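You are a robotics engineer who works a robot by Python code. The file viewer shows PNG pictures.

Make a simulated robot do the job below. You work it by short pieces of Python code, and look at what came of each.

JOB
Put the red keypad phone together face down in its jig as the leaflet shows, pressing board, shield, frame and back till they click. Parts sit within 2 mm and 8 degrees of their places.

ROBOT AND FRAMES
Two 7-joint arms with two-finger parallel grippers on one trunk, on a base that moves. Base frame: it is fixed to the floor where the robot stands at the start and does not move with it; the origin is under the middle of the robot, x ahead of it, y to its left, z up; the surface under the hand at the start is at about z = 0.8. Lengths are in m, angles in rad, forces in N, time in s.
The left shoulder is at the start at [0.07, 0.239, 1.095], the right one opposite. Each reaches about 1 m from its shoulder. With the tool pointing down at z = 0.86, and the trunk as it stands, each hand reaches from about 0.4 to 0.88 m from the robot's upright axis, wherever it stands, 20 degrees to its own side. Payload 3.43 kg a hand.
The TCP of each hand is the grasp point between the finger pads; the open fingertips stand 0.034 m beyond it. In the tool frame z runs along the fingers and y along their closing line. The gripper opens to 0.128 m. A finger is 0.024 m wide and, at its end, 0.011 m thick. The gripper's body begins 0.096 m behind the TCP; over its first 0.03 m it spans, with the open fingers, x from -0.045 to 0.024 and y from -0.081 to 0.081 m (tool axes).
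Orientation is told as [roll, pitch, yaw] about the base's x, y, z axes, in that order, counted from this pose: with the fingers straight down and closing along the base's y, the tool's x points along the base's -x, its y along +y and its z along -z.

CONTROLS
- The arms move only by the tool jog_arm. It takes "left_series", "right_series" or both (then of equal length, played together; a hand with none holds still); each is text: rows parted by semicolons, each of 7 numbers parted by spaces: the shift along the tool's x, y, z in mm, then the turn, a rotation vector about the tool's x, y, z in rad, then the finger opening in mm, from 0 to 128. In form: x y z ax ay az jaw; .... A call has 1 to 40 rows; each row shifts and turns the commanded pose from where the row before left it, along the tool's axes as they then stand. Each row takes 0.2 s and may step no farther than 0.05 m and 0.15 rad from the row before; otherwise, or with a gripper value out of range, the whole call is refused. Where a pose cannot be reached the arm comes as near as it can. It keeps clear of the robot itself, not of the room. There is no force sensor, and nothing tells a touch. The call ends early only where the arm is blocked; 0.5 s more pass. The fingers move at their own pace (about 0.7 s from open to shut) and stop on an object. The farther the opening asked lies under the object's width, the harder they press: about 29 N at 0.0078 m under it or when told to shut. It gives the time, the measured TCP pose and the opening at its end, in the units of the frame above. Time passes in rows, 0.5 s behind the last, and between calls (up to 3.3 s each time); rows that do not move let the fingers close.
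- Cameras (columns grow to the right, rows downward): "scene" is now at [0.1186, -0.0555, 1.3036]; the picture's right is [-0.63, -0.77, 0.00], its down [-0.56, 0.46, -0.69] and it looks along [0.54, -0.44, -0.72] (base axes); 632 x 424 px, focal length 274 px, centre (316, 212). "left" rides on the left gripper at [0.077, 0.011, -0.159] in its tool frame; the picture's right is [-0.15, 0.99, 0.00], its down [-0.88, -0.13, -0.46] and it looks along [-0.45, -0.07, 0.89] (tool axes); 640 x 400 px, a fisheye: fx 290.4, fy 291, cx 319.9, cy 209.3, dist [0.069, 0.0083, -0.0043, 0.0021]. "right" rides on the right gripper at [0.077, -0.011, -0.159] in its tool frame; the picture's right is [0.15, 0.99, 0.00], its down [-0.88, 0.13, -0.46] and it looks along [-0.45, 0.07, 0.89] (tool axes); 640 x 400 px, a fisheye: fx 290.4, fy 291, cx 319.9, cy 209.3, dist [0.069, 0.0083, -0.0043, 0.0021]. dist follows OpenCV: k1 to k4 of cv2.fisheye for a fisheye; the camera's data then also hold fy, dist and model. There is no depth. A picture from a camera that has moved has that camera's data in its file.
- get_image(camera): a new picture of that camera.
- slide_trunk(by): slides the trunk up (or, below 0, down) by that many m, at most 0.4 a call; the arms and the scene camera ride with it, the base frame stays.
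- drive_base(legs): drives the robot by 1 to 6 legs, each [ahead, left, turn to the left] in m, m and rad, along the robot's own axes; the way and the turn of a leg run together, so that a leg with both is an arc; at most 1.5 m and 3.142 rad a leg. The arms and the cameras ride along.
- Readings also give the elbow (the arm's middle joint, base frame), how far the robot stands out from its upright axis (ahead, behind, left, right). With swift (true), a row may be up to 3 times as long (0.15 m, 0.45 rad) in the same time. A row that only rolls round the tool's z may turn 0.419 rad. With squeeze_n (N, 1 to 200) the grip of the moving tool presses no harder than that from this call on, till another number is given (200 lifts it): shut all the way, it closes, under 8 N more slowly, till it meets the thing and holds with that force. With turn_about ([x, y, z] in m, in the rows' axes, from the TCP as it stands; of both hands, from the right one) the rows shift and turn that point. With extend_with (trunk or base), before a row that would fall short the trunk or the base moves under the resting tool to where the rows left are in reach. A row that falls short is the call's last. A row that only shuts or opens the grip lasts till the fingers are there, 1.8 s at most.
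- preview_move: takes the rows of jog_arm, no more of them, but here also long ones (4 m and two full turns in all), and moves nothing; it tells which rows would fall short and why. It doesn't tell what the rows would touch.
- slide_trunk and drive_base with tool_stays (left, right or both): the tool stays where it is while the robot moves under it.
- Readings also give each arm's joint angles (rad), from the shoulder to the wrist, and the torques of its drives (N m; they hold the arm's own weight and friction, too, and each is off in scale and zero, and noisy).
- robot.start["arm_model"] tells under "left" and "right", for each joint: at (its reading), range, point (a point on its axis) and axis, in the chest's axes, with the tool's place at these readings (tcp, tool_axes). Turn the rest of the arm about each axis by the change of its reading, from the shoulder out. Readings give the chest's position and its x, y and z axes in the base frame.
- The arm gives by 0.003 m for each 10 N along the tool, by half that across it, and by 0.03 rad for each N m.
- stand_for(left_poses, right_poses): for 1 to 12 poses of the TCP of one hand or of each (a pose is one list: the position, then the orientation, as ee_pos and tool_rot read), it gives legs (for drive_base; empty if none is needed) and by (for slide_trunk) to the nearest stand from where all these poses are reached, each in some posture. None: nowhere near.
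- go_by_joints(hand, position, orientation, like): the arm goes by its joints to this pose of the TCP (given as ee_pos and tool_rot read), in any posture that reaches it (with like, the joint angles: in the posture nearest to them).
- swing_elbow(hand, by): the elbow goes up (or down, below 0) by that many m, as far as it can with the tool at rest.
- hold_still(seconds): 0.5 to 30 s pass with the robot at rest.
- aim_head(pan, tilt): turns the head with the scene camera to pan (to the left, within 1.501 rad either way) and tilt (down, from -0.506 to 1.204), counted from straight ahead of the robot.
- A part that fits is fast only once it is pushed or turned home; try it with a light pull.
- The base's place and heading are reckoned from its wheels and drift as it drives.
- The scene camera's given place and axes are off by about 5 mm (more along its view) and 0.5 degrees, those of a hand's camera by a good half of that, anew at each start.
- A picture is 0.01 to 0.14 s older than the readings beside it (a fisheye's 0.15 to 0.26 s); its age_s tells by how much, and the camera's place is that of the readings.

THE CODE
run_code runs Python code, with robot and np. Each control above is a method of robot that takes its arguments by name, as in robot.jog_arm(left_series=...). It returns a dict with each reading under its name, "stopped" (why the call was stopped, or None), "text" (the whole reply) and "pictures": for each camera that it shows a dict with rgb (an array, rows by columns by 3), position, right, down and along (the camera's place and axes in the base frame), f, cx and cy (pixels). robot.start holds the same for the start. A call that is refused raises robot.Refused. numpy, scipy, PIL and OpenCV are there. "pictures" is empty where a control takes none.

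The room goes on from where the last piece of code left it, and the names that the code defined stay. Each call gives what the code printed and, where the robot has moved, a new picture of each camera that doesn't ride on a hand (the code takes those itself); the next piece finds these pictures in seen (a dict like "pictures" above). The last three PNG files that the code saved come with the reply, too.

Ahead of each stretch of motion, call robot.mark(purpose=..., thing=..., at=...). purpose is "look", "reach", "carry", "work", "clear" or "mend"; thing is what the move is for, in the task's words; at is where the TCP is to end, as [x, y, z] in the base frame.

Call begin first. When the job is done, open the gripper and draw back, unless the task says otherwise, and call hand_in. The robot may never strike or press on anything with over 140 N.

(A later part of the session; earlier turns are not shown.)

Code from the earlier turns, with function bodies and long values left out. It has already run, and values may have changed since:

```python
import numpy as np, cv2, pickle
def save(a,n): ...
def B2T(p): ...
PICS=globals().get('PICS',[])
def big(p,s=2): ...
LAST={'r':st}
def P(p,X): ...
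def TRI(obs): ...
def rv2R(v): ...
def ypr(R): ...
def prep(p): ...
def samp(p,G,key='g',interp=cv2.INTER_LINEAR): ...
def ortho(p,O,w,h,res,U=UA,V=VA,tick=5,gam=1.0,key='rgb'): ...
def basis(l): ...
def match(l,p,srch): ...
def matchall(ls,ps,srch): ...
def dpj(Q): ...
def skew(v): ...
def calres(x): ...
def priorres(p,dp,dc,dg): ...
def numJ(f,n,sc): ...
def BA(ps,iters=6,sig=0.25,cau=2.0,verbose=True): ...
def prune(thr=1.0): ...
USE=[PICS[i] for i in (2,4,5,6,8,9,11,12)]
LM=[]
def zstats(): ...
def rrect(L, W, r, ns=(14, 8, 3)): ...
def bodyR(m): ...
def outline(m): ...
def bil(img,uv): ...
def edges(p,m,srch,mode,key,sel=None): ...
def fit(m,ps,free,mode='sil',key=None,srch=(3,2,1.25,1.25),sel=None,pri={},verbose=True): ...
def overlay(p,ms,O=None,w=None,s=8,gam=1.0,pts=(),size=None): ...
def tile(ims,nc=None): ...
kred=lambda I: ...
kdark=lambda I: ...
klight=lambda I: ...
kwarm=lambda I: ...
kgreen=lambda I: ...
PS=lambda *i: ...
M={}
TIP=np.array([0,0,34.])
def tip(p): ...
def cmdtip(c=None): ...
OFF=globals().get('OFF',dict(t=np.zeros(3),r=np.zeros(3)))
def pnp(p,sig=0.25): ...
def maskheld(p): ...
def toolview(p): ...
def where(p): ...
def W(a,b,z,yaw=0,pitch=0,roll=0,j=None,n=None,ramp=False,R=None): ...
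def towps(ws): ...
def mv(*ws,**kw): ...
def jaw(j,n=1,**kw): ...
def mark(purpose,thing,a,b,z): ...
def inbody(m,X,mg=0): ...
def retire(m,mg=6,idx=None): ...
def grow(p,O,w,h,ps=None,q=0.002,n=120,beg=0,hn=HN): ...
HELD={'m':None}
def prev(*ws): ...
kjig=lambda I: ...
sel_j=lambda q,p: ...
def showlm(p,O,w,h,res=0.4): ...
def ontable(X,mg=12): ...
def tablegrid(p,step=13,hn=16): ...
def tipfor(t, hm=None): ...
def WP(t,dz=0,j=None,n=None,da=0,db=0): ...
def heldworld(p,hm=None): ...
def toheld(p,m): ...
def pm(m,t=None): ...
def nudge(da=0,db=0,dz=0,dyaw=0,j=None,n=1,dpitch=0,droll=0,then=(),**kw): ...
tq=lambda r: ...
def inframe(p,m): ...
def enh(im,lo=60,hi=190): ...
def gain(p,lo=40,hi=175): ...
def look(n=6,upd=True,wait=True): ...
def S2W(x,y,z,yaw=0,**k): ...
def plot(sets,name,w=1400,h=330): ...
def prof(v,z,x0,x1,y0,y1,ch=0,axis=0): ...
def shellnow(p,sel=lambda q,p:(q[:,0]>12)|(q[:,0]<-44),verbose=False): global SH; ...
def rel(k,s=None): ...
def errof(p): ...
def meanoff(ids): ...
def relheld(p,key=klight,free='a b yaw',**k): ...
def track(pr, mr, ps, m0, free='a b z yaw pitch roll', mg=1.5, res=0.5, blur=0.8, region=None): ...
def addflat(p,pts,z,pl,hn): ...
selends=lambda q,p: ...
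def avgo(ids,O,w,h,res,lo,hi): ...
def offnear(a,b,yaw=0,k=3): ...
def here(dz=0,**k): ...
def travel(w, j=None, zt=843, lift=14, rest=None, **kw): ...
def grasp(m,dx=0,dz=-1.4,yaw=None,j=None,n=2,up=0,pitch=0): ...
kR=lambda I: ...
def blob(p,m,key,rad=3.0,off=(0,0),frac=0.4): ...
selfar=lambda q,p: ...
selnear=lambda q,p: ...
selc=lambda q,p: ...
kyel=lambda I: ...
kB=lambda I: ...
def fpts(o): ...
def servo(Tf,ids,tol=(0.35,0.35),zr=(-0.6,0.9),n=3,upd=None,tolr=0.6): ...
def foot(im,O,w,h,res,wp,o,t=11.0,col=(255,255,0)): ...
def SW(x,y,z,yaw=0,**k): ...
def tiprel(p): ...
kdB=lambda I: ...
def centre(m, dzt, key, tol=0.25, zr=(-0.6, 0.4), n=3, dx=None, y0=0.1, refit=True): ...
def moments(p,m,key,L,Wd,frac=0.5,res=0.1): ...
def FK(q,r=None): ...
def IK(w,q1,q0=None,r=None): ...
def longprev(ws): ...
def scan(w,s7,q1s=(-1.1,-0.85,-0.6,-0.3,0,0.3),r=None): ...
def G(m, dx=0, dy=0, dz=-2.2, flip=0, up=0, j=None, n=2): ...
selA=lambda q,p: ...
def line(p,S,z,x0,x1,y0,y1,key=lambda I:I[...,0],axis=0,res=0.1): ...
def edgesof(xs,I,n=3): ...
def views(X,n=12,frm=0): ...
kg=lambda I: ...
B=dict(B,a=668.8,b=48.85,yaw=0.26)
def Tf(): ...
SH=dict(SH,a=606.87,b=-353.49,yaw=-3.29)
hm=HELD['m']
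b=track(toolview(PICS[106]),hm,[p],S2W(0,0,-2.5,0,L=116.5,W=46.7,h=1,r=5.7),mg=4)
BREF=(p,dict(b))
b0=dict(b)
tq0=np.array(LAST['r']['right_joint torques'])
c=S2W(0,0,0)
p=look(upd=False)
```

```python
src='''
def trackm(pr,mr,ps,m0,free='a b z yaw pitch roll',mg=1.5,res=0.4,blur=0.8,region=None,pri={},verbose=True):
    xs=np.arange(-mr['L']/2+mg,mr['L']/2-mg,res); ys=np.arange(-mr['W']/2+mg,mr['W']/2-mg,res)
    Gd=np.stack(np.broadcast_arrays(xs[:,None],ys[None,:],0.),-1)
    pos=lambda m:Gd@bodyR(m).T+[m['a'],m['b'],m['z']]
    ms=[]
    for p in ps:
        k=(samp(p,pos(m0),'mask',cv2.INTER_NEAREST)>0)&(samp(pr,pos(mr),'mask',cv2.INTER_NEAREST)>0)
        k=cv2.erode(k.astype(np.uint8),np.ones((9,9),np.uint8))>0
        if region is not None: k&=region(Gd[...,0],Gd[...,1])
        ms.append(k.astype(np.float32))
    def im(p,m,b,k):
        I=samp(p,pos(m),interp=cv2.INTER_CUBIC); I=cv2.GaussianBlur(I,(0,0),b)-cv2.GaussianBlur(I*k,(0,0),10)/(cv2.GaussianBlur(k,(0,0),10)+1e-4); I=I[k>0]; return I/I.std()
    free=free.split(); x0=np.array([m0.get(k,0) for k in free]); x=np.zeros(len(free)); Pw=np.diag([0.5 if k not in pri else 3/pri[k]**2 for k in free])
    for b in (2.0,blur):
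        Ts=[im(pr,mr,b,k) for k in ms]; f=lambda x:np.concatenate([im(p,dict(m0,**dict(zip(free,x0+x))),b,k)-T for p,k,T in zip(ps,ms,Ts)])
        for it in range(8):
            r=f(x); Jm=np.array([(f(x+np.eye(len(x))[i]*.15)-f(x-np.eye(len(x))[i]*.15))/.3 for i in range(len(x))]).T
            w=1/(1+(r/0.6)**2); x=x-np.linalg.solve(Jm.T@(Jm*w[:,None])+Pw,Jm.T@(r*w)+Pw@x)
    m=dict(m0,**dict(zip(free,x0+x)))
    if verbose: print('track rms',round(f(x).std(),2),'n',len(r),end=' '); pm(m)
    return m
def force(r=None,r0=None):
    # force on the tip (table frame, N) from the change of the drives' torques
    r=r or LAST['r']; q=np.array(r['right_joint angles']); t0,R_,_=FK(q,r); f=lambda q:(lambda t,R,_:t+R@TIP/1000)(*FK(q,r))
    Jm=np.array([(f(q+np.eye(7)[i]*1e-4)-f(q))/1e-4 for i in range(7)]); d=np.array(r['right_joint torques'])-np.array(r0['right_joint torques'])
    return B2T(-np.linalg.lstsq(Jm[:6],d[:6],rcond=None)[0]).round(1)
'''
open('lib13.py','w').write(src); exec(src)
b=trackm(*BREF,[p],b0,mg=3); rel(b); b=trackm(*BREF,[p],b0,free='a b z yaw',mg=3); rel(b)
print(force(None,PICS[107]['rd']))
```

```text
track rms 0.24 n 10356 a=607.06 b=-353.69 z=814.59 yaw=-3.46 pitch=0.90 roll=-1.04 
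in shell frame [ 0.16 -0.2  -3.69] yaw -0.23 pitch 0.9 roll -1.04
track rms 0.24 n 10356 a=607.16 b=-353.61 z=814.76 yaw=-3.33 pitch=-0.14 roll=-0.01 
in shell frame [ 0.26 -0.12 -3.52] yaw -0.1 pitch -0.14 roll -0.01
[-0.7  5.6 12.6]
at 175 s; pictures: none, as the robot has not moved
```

```python
r=nudge(0.6,4.3,-1.0,then=[(0,0,-2.0,None,1),(0,0,0,None,2),(0,0,7.0,None,2),(0,0,5,None,1)])
p=look(upd=False); tiprel(p)
s2=fit(SH,[p],'a b yaw',key=kred)
b=trackm(*BREF,[p],b0,mg=3); rel(b); b=trackm(*BREF,[p],b0,free='a b z yaw',mg=3); rel(b)
save(tile([ortho(inframe(p,SH),np.array([0,0,-2.5]),76,135,0.14,tick=5,gam=0.8)]),'a.png')
```

```text
t=176.7 rows=7 err=[1.4 0.4 2.6] open=9.5 q=[-0.738, 1.237, 1.141, 1.389, 1.25, -1.876, 0.04]
n=314 med=0.08 #110 tip [ 607.87 -349.59  820.66] ypr [-3.26 -0.06  0.07] sd [0.02 0.02 0.02] | vs cmd [ 0.89 -0.53  0.87] [0.4 5.3 0.4] | vs reading [-0.3  0.2 -1.9] open 9.5
tip in shell frame [0.75 3.95 2.38]
a=607.10(0.05) b=-352.70(0.07) yaw=-3.21(0.12) | n [65] med 0.08px
track rms 0.26 n 10865 a=607.17 b=-352.75 z=814.81 yaw=-3.30 pitch=0.25 roll=-0.42 
in shell frame [ 0.22  0.74 -3.47] yaw -0.06 pitch 0.25 roll -0.42
track rms 0.26 n 10865 a=607.21 b=-352.74 z=814.86 yaw=-3.27 pitch=-0.14 roll=-0.01 
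in shell frame [ 0.26  0.76 -3.42] yaw -0.04 pitch -0.14 roll -0.01
at 177 s; pictures: scene, a.png
```

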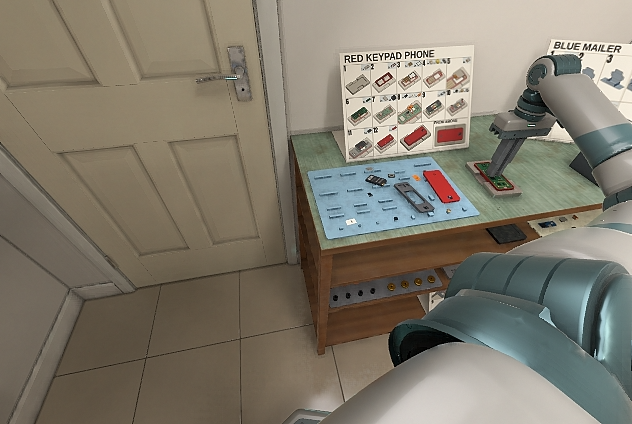

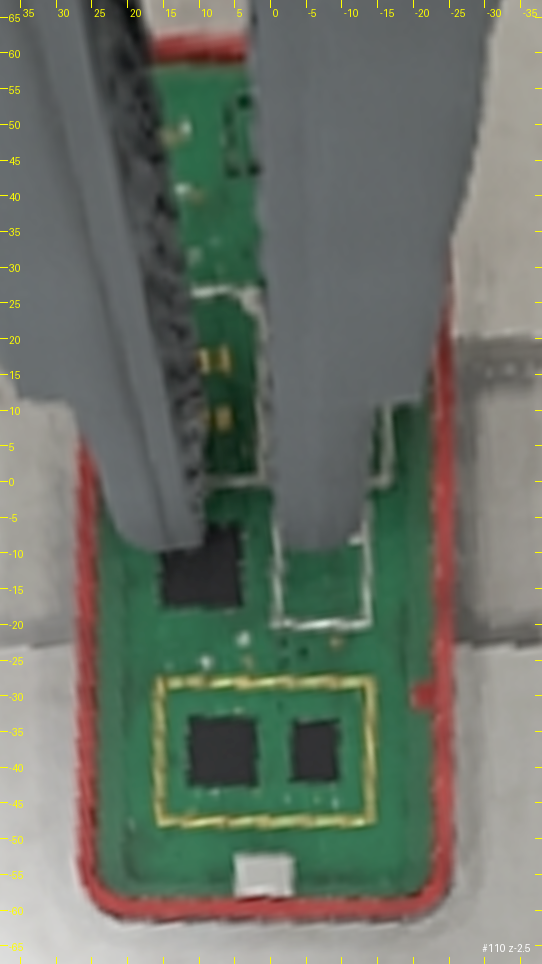

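```python
SH=dict(SH,a=s2['a']-0.12,b=s2['b'],yaw=-3.24)
ps=PS(8,11,13,14,91,92,100,101); Bv=[inframe(q,B) for q in ps]
kgold=lambda I:(I[...,0]-I[...,2])
save(tile([ortho(Bv[i],np.array([0,0,0.5]),50,122,0.11,tick=2,gam=0.8) for i in (2,5,7)]),'a.png')
print(views([713,-19,810]))
save(tile([overlay(PICS[i],[],O=[711,-19,809],w=28,size=400) for i in (8,13,14,91,92,85,76,103)],4),'b.png')
```

```text
[(212, 92, (99, -90, 165)), (258, 14, (-120, 136, 184)), (281, 12, (-117, 133, 218)), (301, 8, (-174, -6, 246)), (326, 78, (-253, -101, 179)), (352, 103, (-167, -220, 218)), (389, 76, (-178, -272, 213)), (413, 87, (-125, -340, 198)), (420, 52, (-160, -337, 194)), (424, 21, (-185, -335, 185)), (435, 23, (-184, -336, 206)), (441, 30, (-212, -336, 194))]
at 177 s; pictures: a.png, b.png
```

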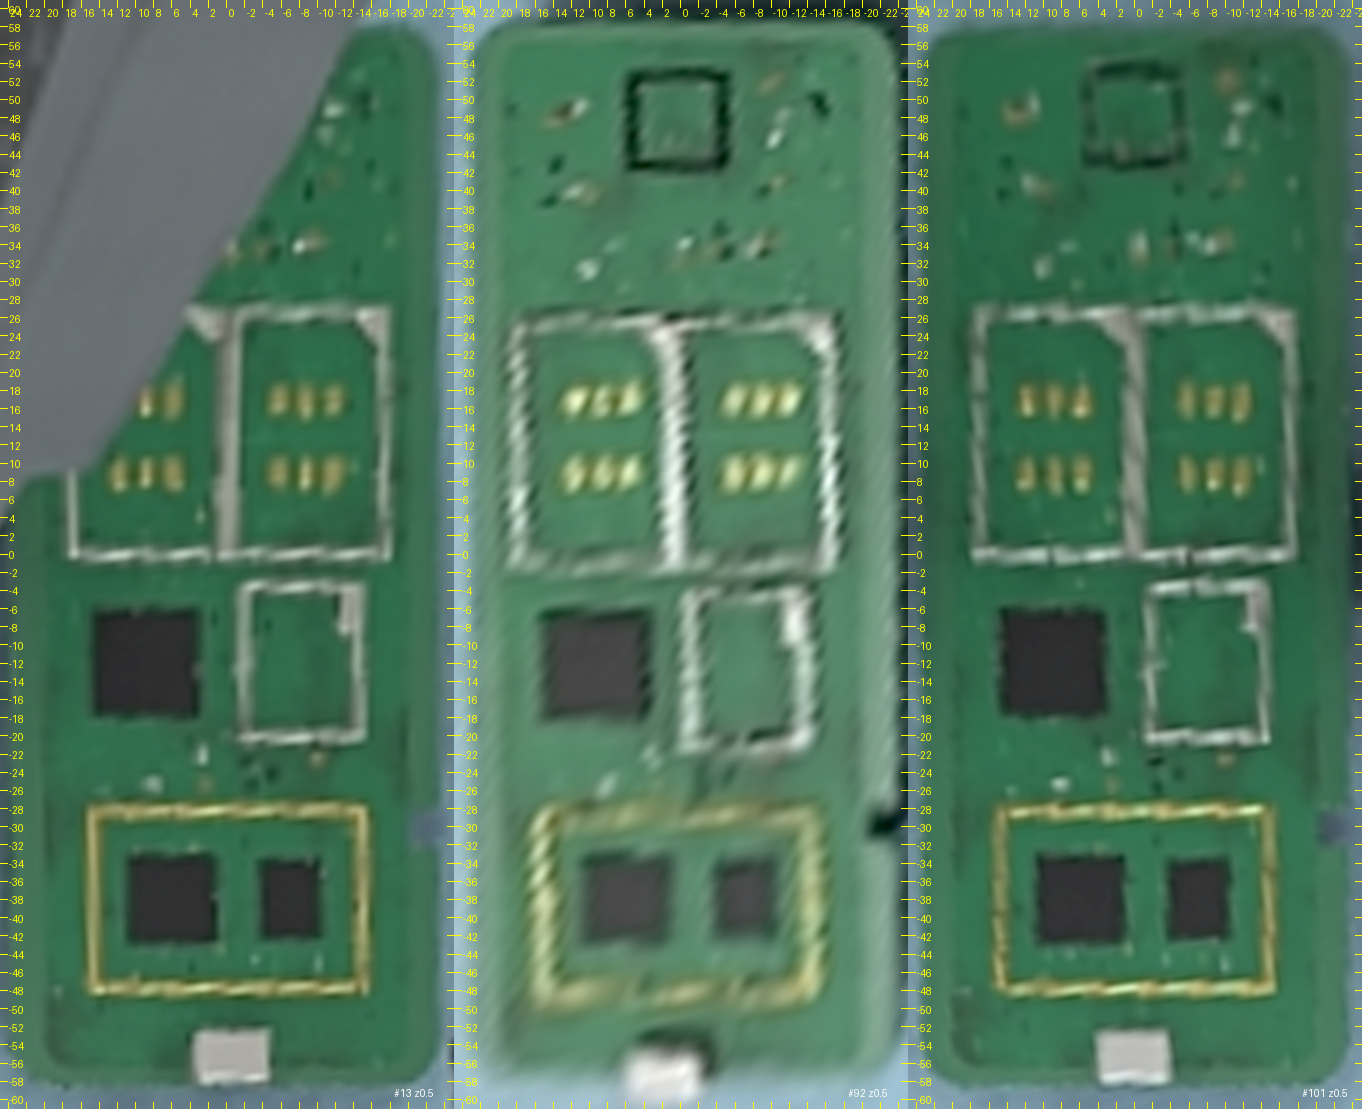

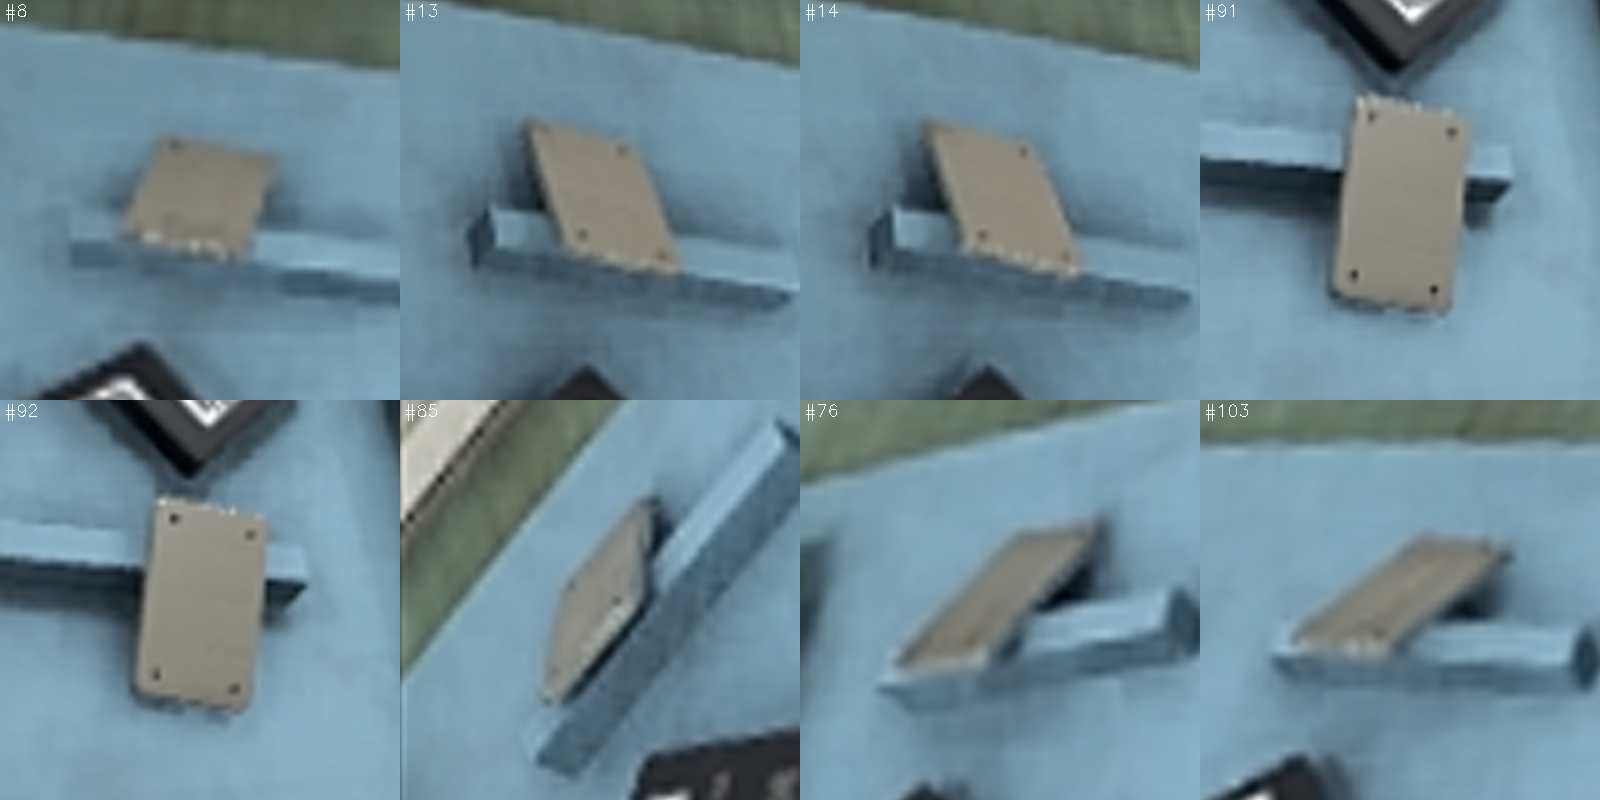

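```python
ps=PS(8,13,14,91,92,93,85,76,103)
S=dict(a=710,b=-19,z=810.5,L=29,W=19,h=1.8,r=1,yaw=-4,pitch=22,roll=0,ns=(10,6,2))
S=fit(S,ps,'a b z yaw pitch',key=kwarm,srch=(4,3,2)); S=fit(S,ps,'a b z yaw pitch roll L W h',key=kwarm,srch=(2,1.5,1.25))
S1=fit(S,PS(91,92,93),'a b yaw L W',key=None,mode='top',srch=(1.5,1.25))
ims=[overlay(q,[S],w=22,size=400) for q in ps[:8]]
save(tile(ims,4),'a.png')
save(tile([ortho(inframe(PICS[i],S),np.array([0,0,0.]),34,40,0.07,tick=2,gam=0.8) for i in (13,91,93)]),'b.png')
# fence: ridge lines from several views
def ridge(xs,I):
    from scipy.ndimage import gaussian_filter1d as gf
    I=gf(I,1.5); lo=np.percentile(I,15); w=np.maximum(I-(lo+0.4*(I.max()-lo)),0); return round(float((xs*w).sum()/w.sum()),2)
for i in (11,13,14,92,100,101,102):
    q=PICS[i]; C=inframe(q,B)['C']
    print(i,C.round(0),[ridge(*line(q,B,0.8,x-3,x+3,-12,12,key=kgold)) for x in (-48,-28)],[ridge(*line(q,B,0.8,-45,-31,y-3,y+3,key=kgold,axis=1)) for y in (-15,15)])
```

```text
a=711.69(0.05) b=-18.95(0.05) z=810.00(0.06) yaw=-2.22(0.38) pitch=24.38(0.17) | n [40, 37, 39, 40, 39, 39, 38, 38, 38] med 0.53px
a=711.69(0.05) b=-18.93(0.03) z=809.89(0.06) yaw=-7.14(0.27) pitch=22.50(0.26) roll=-4.05(0.30) L=27.59(0.10) W=17.55(0.10) h=1.67(0.13) | n [40, 40, 40, 40, 40, 40, 39, 40, 39] med 0.25px
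a=711.78(0.05) b=-18.84(0.04) yaw=-6.55(0.29) L=27.46(0.09) W=17.89(0.08) | n [40, 40, 40] med 0.20px
11 [-96.   8. 235.] [-47.74, -28.24] [-14.7, 14.82]
13 [-75.  67. 187.] [-47.72, -28.22] [-14.73, 14.73]
14 [-76.  68. 183.] [-47.73, -28.23] [-14.72, 14.79]
92 [ 143. -159.  164.] [-47.84, -28.3] [-14.62, 14.75]
100 [-77.  -8. 194.] [-47.74, -28.24] [-14.69, 14.8]
101 [-75.  -8. 184.] [-47.75, -28.26] [-14.73, 14.77]
102 [-75.  -8. 183.] [-47.63, -28.13] [-14.86, 14.67]
at 177 s; pictures: a.png, b.png
```

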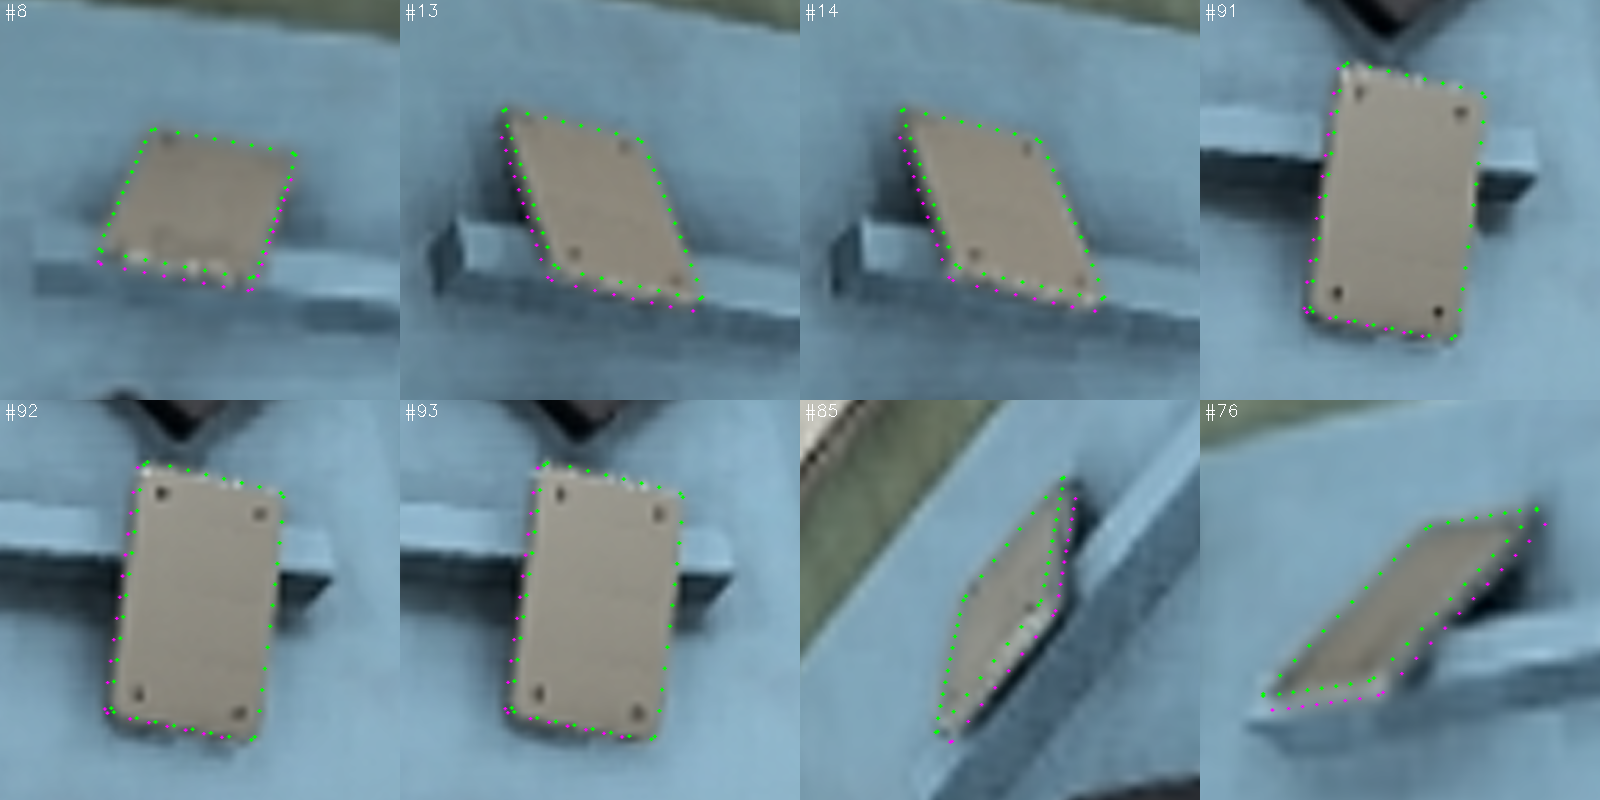

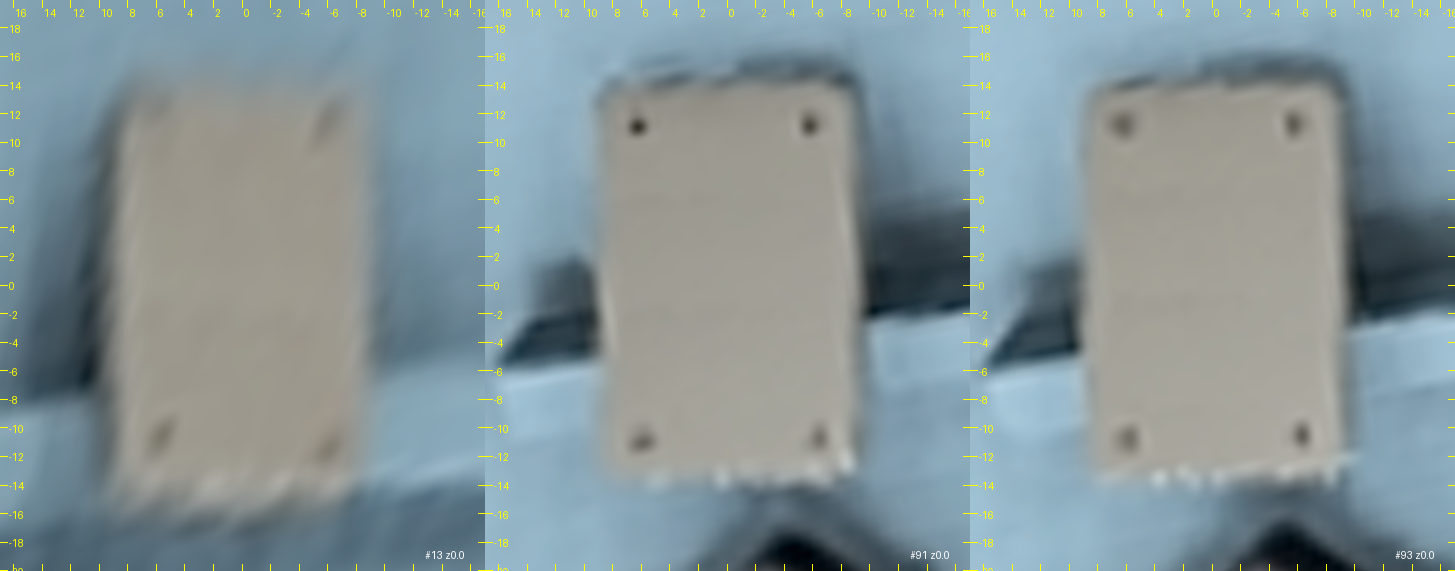

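```python
def onbar(m):
    # a part lying across a bar's edge (along b) has no sideways tilt of its plane
    y,pt=np.radians([m['yaw'],m['pitch']]); return dict(m,roll=float(np.degrees(np.arctan(np.sin(pt)*np.tan(y)))))
S=onbar(dict(S,yaw=-6.8)); print(bodyR(S)[:,2]); S=fit(S,ps,'a b z yaw pitch L W h',key=kwarm,srch=(1.5,1.25)); S=onbar(S); M['shield']=S
w=G(S,-1.5,0,-1.2,0,up=9,j=25)
scan(G(S,-1.5,0,-1.2),0.8,(-1.1,-0.85,-0.6))
mark('reach','shield',*G(S,-1.5,0,-1.2)['t'])
e=[errof(PICS[i]) for i in (100,101,91,92)]; OFF['t']=np.mean([q[0] for q in e],0); OFF['r']=np.mean([q[1] for q in e],0); print(OFF)
r=travel(w,j=25,zt=843,lift=12)
p=look(upd=False)
S2=fit(S,[p],'a b yaw',key=kwarm)
save(tile([big(p,1),overlay(p,[S],w=30,size=700)]),'a.png')
```

```text
[3.85070130e-01 1.04083409e-17 9.22887314e-01]
a=711.67(0.05) b=-18.94(0.03) z=809.83(0.07) yaw=-6.69(0.26) pitch=22.40(0.26) L=27.64(0.10) W=17.53(0.10) h=1.56(0.13) | n [40, 40, 40, 40, 40, 40, 39, 40, 40] med 0.26px
   [-1.1   2.14  0.56  1.16  2.24 -1.52  0.48] 0.0 elbow [ 0.43 -0.31  1.18] margin 0.05
   [-0.85  2.33 -0.    1.32  2.58 -1.2   0.32] 0.00748 elbow [ 0.43 -0.27  1.26] margin 0.24
   [-0.6   2.15 -0.    1.55  2.32 -1.09  0.51] 0.05651 elbow [ 0.35 -0.32  1.27] margin 0.42
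{'t': array([0.52575436, 0.77399778, 0.58313702]), 'r': array([-0.00226838,  0.00544358, -0.00044574])}
t=180.3 rows=12 err=[-0.4  0.3  1.5] open=25.4 q=[-1.075, 2.122, 0.586, 1.166, 2.21, -1.552, 0.487]
n=90 med=0.23 #111 tip [713.07 -20.03 817.5 ] ypr [-6.29 22.45 -2.17] sd [0.04 0.04 0.09] | vs cmd [ 0.32 -0.48  0.47] [4.1 5.6 3.9] | vs reading [ 0.1 -1.  -0.8] open 25.4
a=712.03(0.08) b=-18.96(0.10) yaw=-6.41(0.68) | n [40] med 0.37px
at 181 s; pictures: scene, a.png
```

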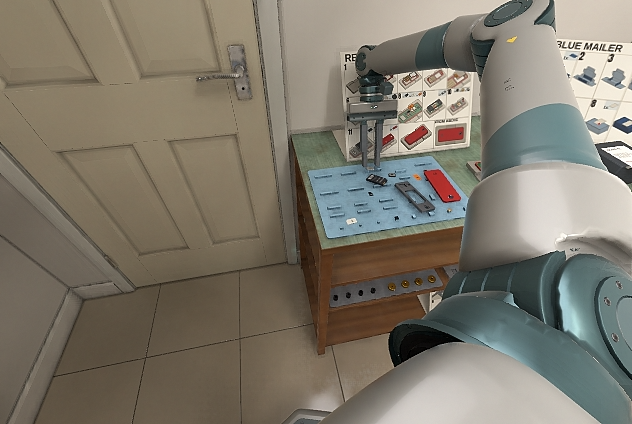

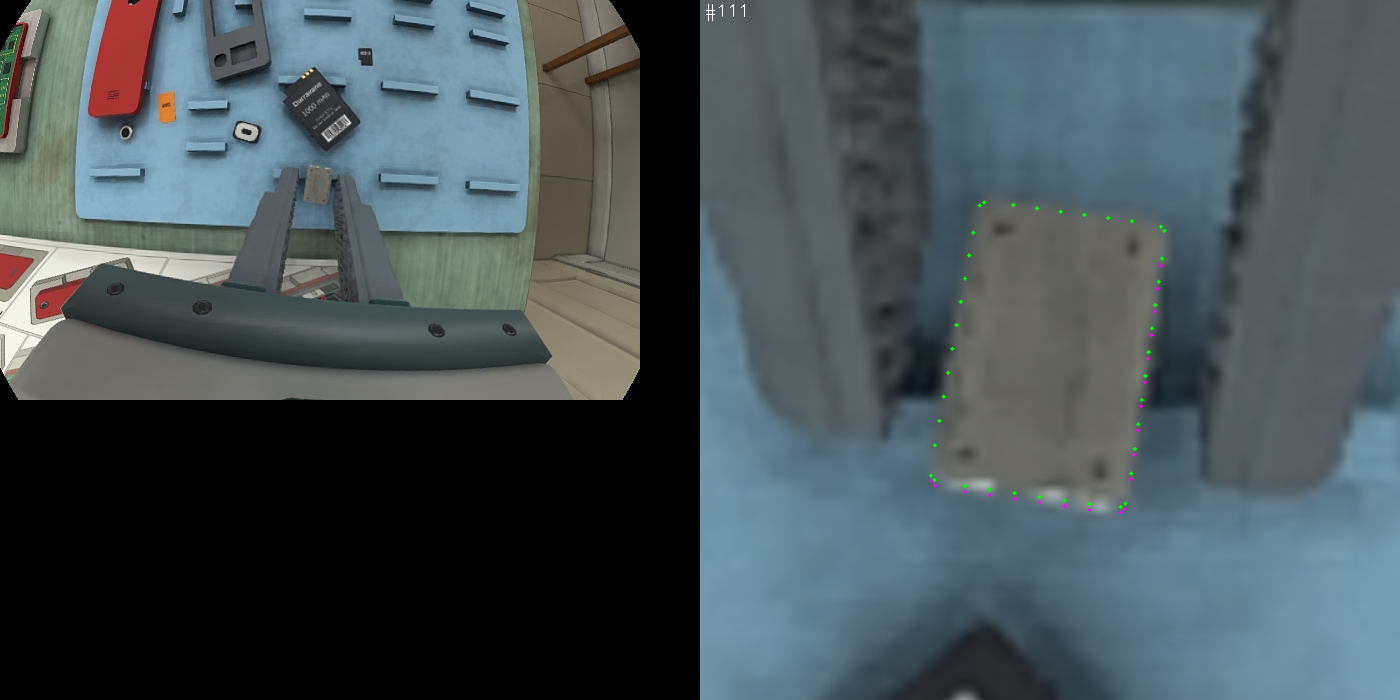

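```python
def upd(n=2):
    BA(USE,n,verbose=False); prune(1.0); BA(USE,1)
# the board and what it hid have moved: landmarks on the shell's inside are gone
retire(dict(SH),mg=3,idx=104)
for l in LM:
    for k in [k for k in l['obs'] if k>=l['end'] and k!=l['ref']]: del l['obs'][k]
upd(); where(p)
Hs=[]
for sx in (1,-1):
    for sy in (1,-1):
        obs=[]
        for i in (91,92,93,111):
            v=inframe(PICS[i],S); c=blob(v,dict(a=11*sx,b=6*sy,z=0),kdark,rad=1.8); obs.append((PICS[i],P(v,c)))
        X,e=TRI(obs+obs[-1:]*2); Hs.append(X); print((np.array(X)-[S['a'],S['b'],S['z']])@bodyR(S),e[:4])
Hs=np.array(Hs); ex=Hs[0]+Hs[1]-Hs[2]-Hs[3]; ey=Hs[0]-Hs[1]+Hs[2]-Hs[3]
print(Hs.mean(0),np.linalg.norm(ex)/2,np.linalg.norm(ey)/2,np.degrees(np.arctan2(ex[1],ex[0])),np.degrees(np.arcsin(-ex[2]/np.linalg.norm(ex))),np.degrees(np.arcsin(ey[2]/np.linalg.norm(ey))))
S3=fit(S,PS(8,13,14,91,92,93,85,76,103,111,111,111),'a b z yaw pitch L W h',key=kwarm,srch=(1.5,1.25))
```

```text
BA pics 68 pts 1207 obs 15876 med 0.096 >1px 0.00 | t [  76.22   -8.29 -151.41] sd [0.15 0.13 0.41] rot [ 4.3 -1.  -0.6] gap 1.43 g [ 1.1  3.8 -0.1] [-0.1 -0.4  3.2] h [-1.13 -0.09  0.17]
#111 tip [713.   -19.92 817.4 ] ypr [-6.3  22.44 -2.17] sd [0.04 0.04 0.09] | vs cmd [ 0.25 -0.36  0.38] [4.  5.5 3.7] | vs reading [ 0.  -0.8 -0.9] open 25.4
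[11.14532598  6.35889134 -0.04230476] [[-0.1, -0.1], [0.1, -0.0], [-0.1, 0.0], [-0.0, -0.0]]
[11.1233614  -5.74384438  0.17656887] [[0.0, -0.1], [0.1, 0.2], [0.1, 0.1], [0.1, 0.1]]
[-10.90828024   6.07248563  -0.06921886] [[0.1, -0.2], [0.1, 0.1], [-0.0, 0.1], [0.0, 0.0]]
[-10.79006814  -5.93459966  -0.08056575] [[-0.2, -0.2], [0.1, -0.0], [-0.0, 0.1], [-0.1, -0.1]]
[711.8175 -18.77   809.7625] 21.98527120596882 12.05545312296473 -6.000175259068991 22.05389954790666 -2.7338314864279623
a=711.64(0.04) b=-18.83(0.03) z=809.62(0.06) yaw=-6.72(0.19) pitch=21.84(0.24) L=27.82(0.08) W=17.96(0.06) h=1.16(0.11) | n [40, 40, 40, 40, 40, 40, 39, 38, 39, 40, 40, 40] med 0.28px
at 181 s; pictures: none, as the robot has not moved
```

```python
S=onbar(dict(S,a=711.8,b=-18.78,z=809.75,yaw=-6.3,pitch=22.1,L=28,W=18,h=1.5)); M['shield']=S
OFF['t'],OFF['r']=errof(p)
mv(G(S,-1.5,0,-1.1,up=3,n=1,j=22),G(S,-1.5,0,-1.05,n=1,j=22)); p=look(upd=False)
h=toheld(p,S); pm(h); h=fit(h,[toolview(p)],'a b',key=kwarm)
```

```text
t=181.6 rows=2 err=[-0.3  1.   1.9] open=22.2 q=[-1.065, 2.138, 0.532, 1.189, 2.232, -1.503, 0.489]
n=94 med=0.24 #112 tip [710.3  -18.1  809.35] ypr [-6.49 22.04 -2.72] sd [0.04 0.04 0.08] | vs cmd [0.53 0.17 0.39] [-1.5  5.1  2.5] | vs reading [ 0.6 -0.5 -0.8] open 22.2
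a=1.30 b=-0.55 z=0.94 yaw=0.18 pitch=0.05 roll=0.26 
a=1.52(0.08) b=-0.60(0.07) | n [40] med 0.27px
at 182 s; pictures: scene
```

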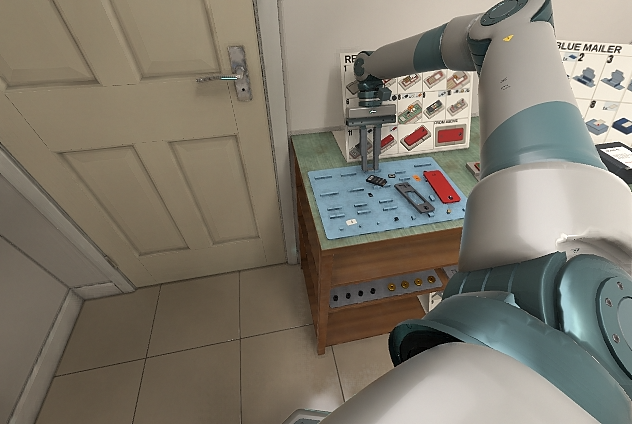

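```python
nudge(-0.15,-0.55,-0.25); p=look(upd=False); h=toheld(p,S); pm(h)
assert 0.75<h['z']<1.7 and abs(h['b'])<0.9
r=jaw(0,squeeze_n=6)
p=look(upd=False); h=toheld(p,S); pm(h)
def holes(v,m):
    w=inframe(v,m); return np.array([blob(w,dict(a=11*sx,b=6*sy,z=0),kdark,rad=1.8) for sx in (1,-1) for sy in (1,-1)])
def holefit(v,m):
    Hs=holes(v,m); ex=Hs[0]+Hs[1]-Hs[2]-Hs[3]; ey=Hs[0]-Hs[1]+Hs[2]-Hs[3]; c=bodyR(m)@Hs.mean(0)
    dy=np.degrees((np.arctan2(ex[1],ex[0])*22**2+np.arctan2(-ey[0],ey[1])*12**2)/(22**2+12**2))
    print('holes',(np.linalg.norm(ex)/2).round(2),(np.linalg.norm(ey)/2).round(2),end=' '); m=dict(m,a=m['a']+c[0],b=m['b']+c[1],z=m['z']+c[2],yaw=m['yaw']+dy); pm(m); return m
h=holefit(toolview(p),dict(h,b=0.1))
save(tile([overlay(toolview(p),[h],w=24,size=700)]),'a.png')
```

```text
t=182.4 rows=1 err=[-0.2  1.4  2. ] open=22.2 q=[-1.065, 2.138, 0.532, 1.189, 2.232, -1.501, 0.489]
n=97 med=0.23 #113 tip [710.26 -18.11 809.34] ypr [-6.51 22.03 -2.7 ] sd [0.04 0.04 0.08] | vs cmd [0.64 0.7  0.63] [-1.3  5.   2.2] | vs reading [ 0.5 -0.5 -0.8] open 22.2
a=1.34 b=-0.53 z=0.96 yaw=0.20 pitch=0.06 roll=0.25 
t=183.7 open=17.9 stopped=None
n=96 med=0.22 #114 tip [710.41 -18.57 809.32] ypr [-6.53 22.2  -2.75] sd [0.03 0.04 0.07] | vs cmd [0.78 0.25 0.61] [-1.7  7.9  2. ] | vs reading [ 0.1  0.4 -1.8] open 17.9
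a=1.14 b=-0.10 z=0.93 yaw=0.21 pitch=-0.11 roll=0.28 
holes 21.03 11.96 a=1.00 b=0.04 z=0.93 yaw=0.97 pitch=-0.11 roll=0.28
at 184 s; pictures: scene, a.png
```

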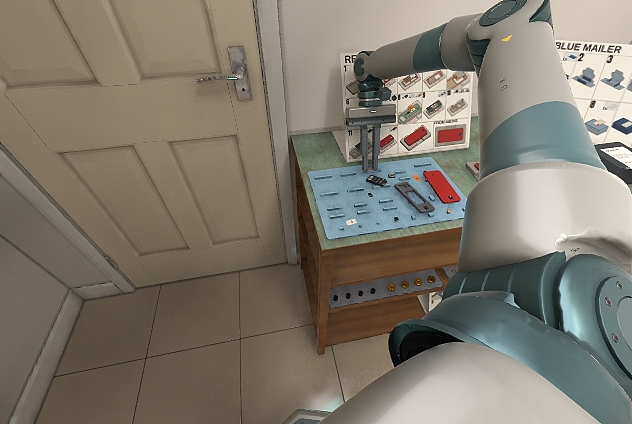

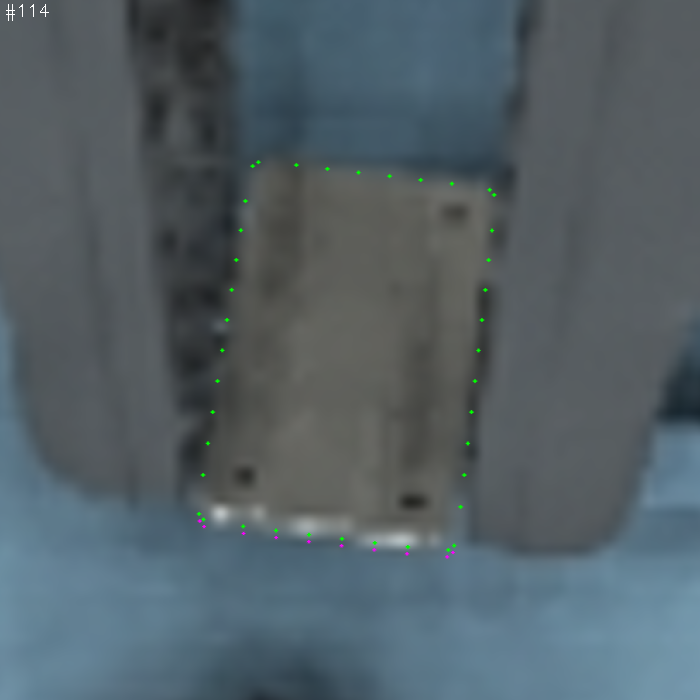

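```python
HELD['m']=dict(h,a=1.2,b=0.05,yaw=-0.1,pitch=0,roll=0.2); retire(S,mg=2)
BD=dict(b,pitch=0,roll=0,a=607.15)
def B2W(x,y,z,yaw=0,**k):
    c=np.array([BD['a'],BD['b'],BD['z']])+bodyR(BD)@np.array([x,y,z]); return dict(a=c[0],b=c[1],z=c[2],yaw=BD['yaw']+yaw,**k)
ZRIM=SH['z']-BD['z']
def Tf(): return tipfor(B2W(-38.0,0.03,ZRIM+0.75+HELD['m']['z'],-90))
x,R=Tf(); print(x,ypr(R))
mark('carry','shield',*x)
e=[errof(PICS[i]) for i in (104,105,106,110)]; OFF['t']=np.mean([q[0] for q in e],0); OFF['r']=np.mean([q[1] for q in e],0)
w=W(*(x+[0,0,5]),R=R)
r=travel(w,zt=843,lift=14)
p=look(upd=False)
save(tile([big(p,1),overlay(p,[heldworld(p)],O=tip(p)[0],w=45,size=700)]),'a.png')
```

```text
[ 569.22702332 -349.33846113  819.03167351] [-9.31741883e+01  3.49064964e-04 -1.99999695e-01]
t=187.9 rows=16 err=[0.2 1.8 3.3] open=17.9 q=[-0.754, 1.148, 1.234, 1.513, 1.22, -1.963, 1.621]
n=47 med=0.10 #115 tip [ 569.34 -347.28  824.55] ypr [-9.305e+01  9.000e-02 -1.600e-01] sd [0.05 0.04 0.1 ] | vs cmd [0.87 2.01 1.76] [0.5 2.9 2. ] | vs reading [ 0.3  0.4 -1.5] open 17.9
at 188 s; pictures: scene, a.png
```

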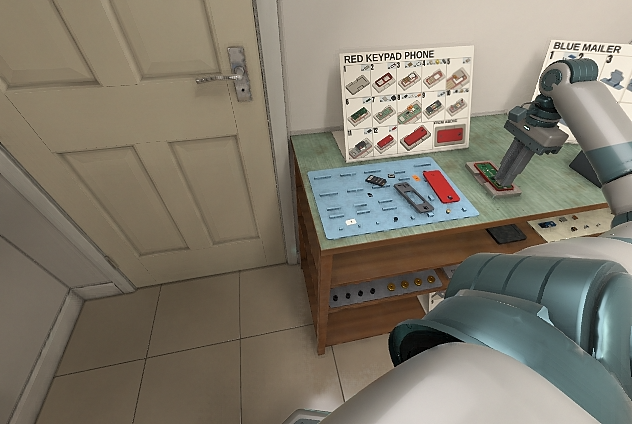

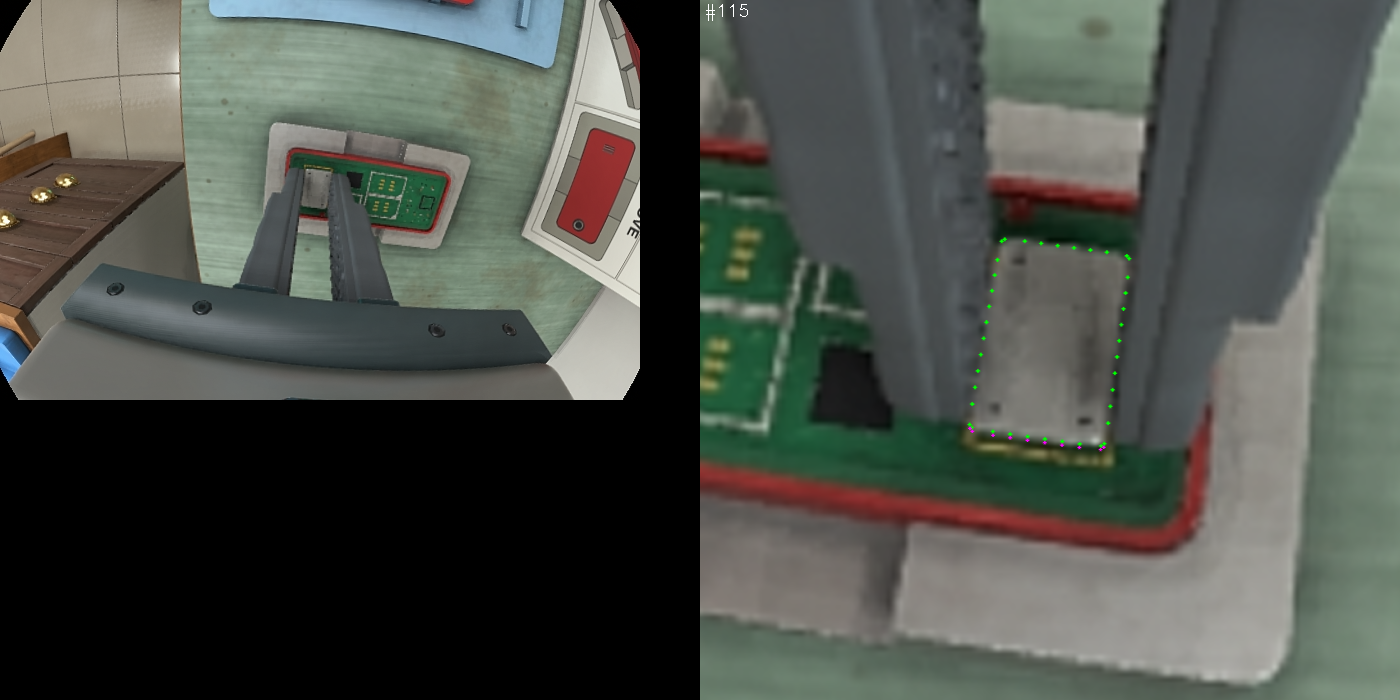

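```python
hh=holefit(toolview(p),HELD['m']); h4=fit(HELD['m'],[toolview(p)],'a b yaw L',key=klight)
bb=trackm(PICS[101],B,[p],BD,free='a b yaw',mg=3); pm(BD)
bb=trackm(PICS[101],B,[PICS[110]],BD,free='a b z yaw',mg=3)
bb=trackm(PICS[101],B,[p,PICS[110]],BD,free='a b z yaw',mg=3)
print('fence left',ridge(*line(p,BD,0.8,-45,-31,13.6,18,key=kgold,axis=1)))
s2=fit(SH,[p],'a b yaw',key=kred); pm(SH)
save(tile([ortho(inframe(q,BD),np.array([-22,0,0.8]),60,80,0.1,tick=2,gam=0.8) for q in (p,PICS[110])]),'a.png')
```

```text
holes 20.79 10.89 a=0.82 b=0.59 z=0.93 yaw=0.91 pitch=0.00 roll=0.20 
a=1.44(0.08) b=0.13(0.07) yaw=0.64(0.49) L=27.66(0.17) | n [40] med 0.24px
track rms 0.51 n 13206 a=607.18 b=-353.00 z=814.86 yaw=-3.19 pitch=0.00 roll=0.00 
a=607.15 b=-352.74 z=814.86 yaw=-3.27 pitch=0.00 roll=0.00 
track rms 0.29 n 10853 a=607.39 b=-352.69 z=814.75 yaw=-3.30 pitch=0.00 roll=0.00 
track rms 0.44 n 24059 a=607.27 b=-352.81 z=815.00 yaw=-3.41 pitch=0.00 roll=0.00 
fence left 14.86
a=607.07(0.06) b=-352.88(0.05) yaw=-3.17(0.08) | n [88] med 0.24px
a=606.98 b=-352.70 z=818.28 yaw=-3.24 pitch=0.00 roll=0.00
at 188 s; pictures: a.png
```

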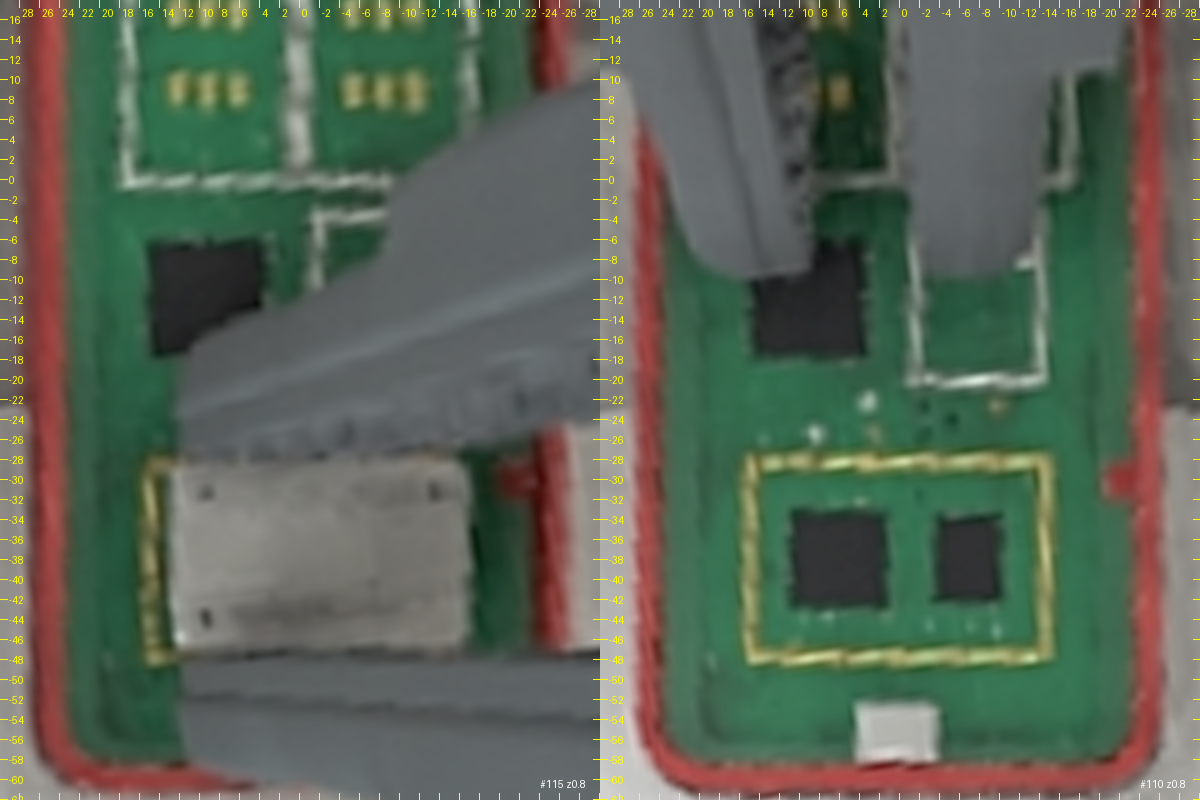

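```python
for i in (114,115): print(holes(toolview(PICS[i]),HELD['m']).round(2)[:,:2].tolist())
BD=dict(BD,a=607.2,b=-352.75)
ids=[115]
```

```text
[[9.3, 5.93], [11.53, -6.06], [-10.64, 5.94], [-10.8, -5.88]]
[[10.93, 5.95], [9.07, -3.85], [-10.72, 5.98], [-10.8, -5.92]]
at 188 s; pictures: none, as the robot has not moved
```

```python
HELD['m']=dict(HELD['m'],a=1.35,b=0.06,z=1.1,yaw=0.0)
def relB(k):
    return rel(k,BD)
e=errof(p); OFF['t']=e[0]*[0.8,0.75,0.9]; OFF['r']=e[1]
x,R=Tf(); mv(W(*x,R=rv2R(OFF['r'])@cmdtip()[1])); p=look(upd=False); tiprel(p); relB(heldworld(p)); ids.append(p['idx'])
print('fence left',ridge(*line(p,BD,0.8,-45,-31,13.6,18,key=kgold,axis=1)))
```

```text
t=189.2 rows=1 err=[0.8 2.4 2.6] open=17.9 q=[-0.754, 1.145, 1.223, 1.51, 1.215, -1.951, 1.616]
n=47 med=0.12 #116 tip [ 569.45 -348.64  818.94] ypr [-9.303e+01  8.000e-02 -1.400e-01] sd [0.05 0.04 0.11] | vs cmd [0.87 2.07 1.49] [0.3 2.6 2.4] | vs reading [ 0.1 -0.1 -0.6] open 17.9
tip in shell frame [-37.7    1.93   0.66]
in shell frame [-37.86   0.6    5.18] yaw -89.76 pitch 0.08 roll 0.06
fence left 14.86
at 190 s; pictures: scene
```

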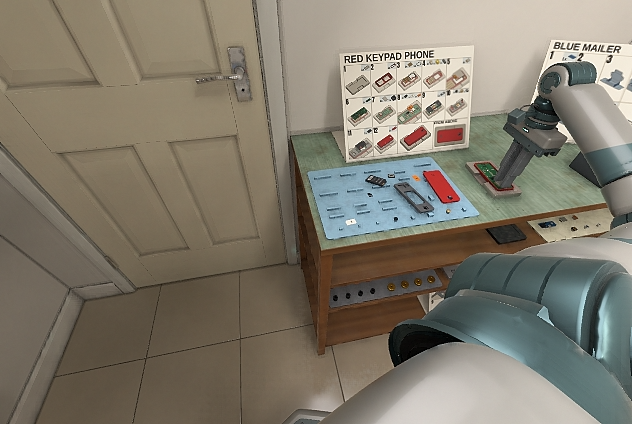

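```python
nudge(-0.12,-0.58,0.05); p=look(upd=False); tiprel(p); relB(heldworld(p)); ids.append(p['idx'])
print('fence left',ridge(*line(p,BD,0.8,-45,-31,13.6,18,key=kgold,axis=1)))
```

```text
t=190.4 rows=1 err=[1.3 1.3 2.1] open=17.9 q=[-0.752, 1.145, 1.222, 1.506, 1.215, -1.95, 1.613]
n=47 med=0.11 #117 tip [ 569.59 -349.65  818.66] ypr [-93.01   0.11  -0.14] sd [0.05 0.04 0.11] | vs cmd [1.13 1.64 1.16] [0.7 2.5 2.8] | vs reading [ 0.1 -0.4 -0.9] open 17.9
tip in shell frame [-37.5    0.93   0.38]
in shell frame [-37.66  -0.4    4.9 ] yaw -89.74 pitch 0.11 roll 0.06
fence left 14.81
at 191 s; pictures: scene
```

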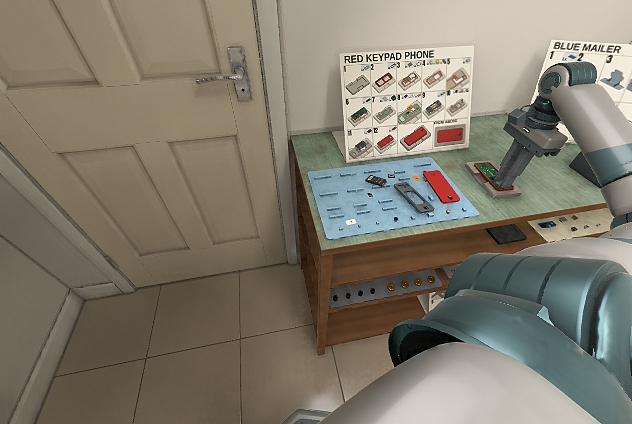

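```python
nudge(-0.32,0.33,0.1); p=look(upd=False); tiprel(p); relB(heldworld(p)); ids.append(p['idx'])
```

```text
t=191.1 rows=1 err=[1.5 0.6 1.9] open=17.9 q=[-0.754, 1.145, 1.222, 1.506, 1.215, -1.95, 1.613]
n=45 med=0.11 #118 tip [ 569.45 -349.73  818.63] ypr [-9.302e+01  9.000e-02 -1.600e-01] sd [0.05 0.04 0.11] | vs cmd [1.31 1.23 1.03] [0.4 2.9 2.6] | vs reading [ 1.   0.2 -2. ] open 17.9
tip in shell frame [-37.63   0.85   0.35]
in shell frame [-37.79  -0.49   4.87] yaw -89.75 pitch 0.09 roll 0.04
at 192 s; pictures: scene
```

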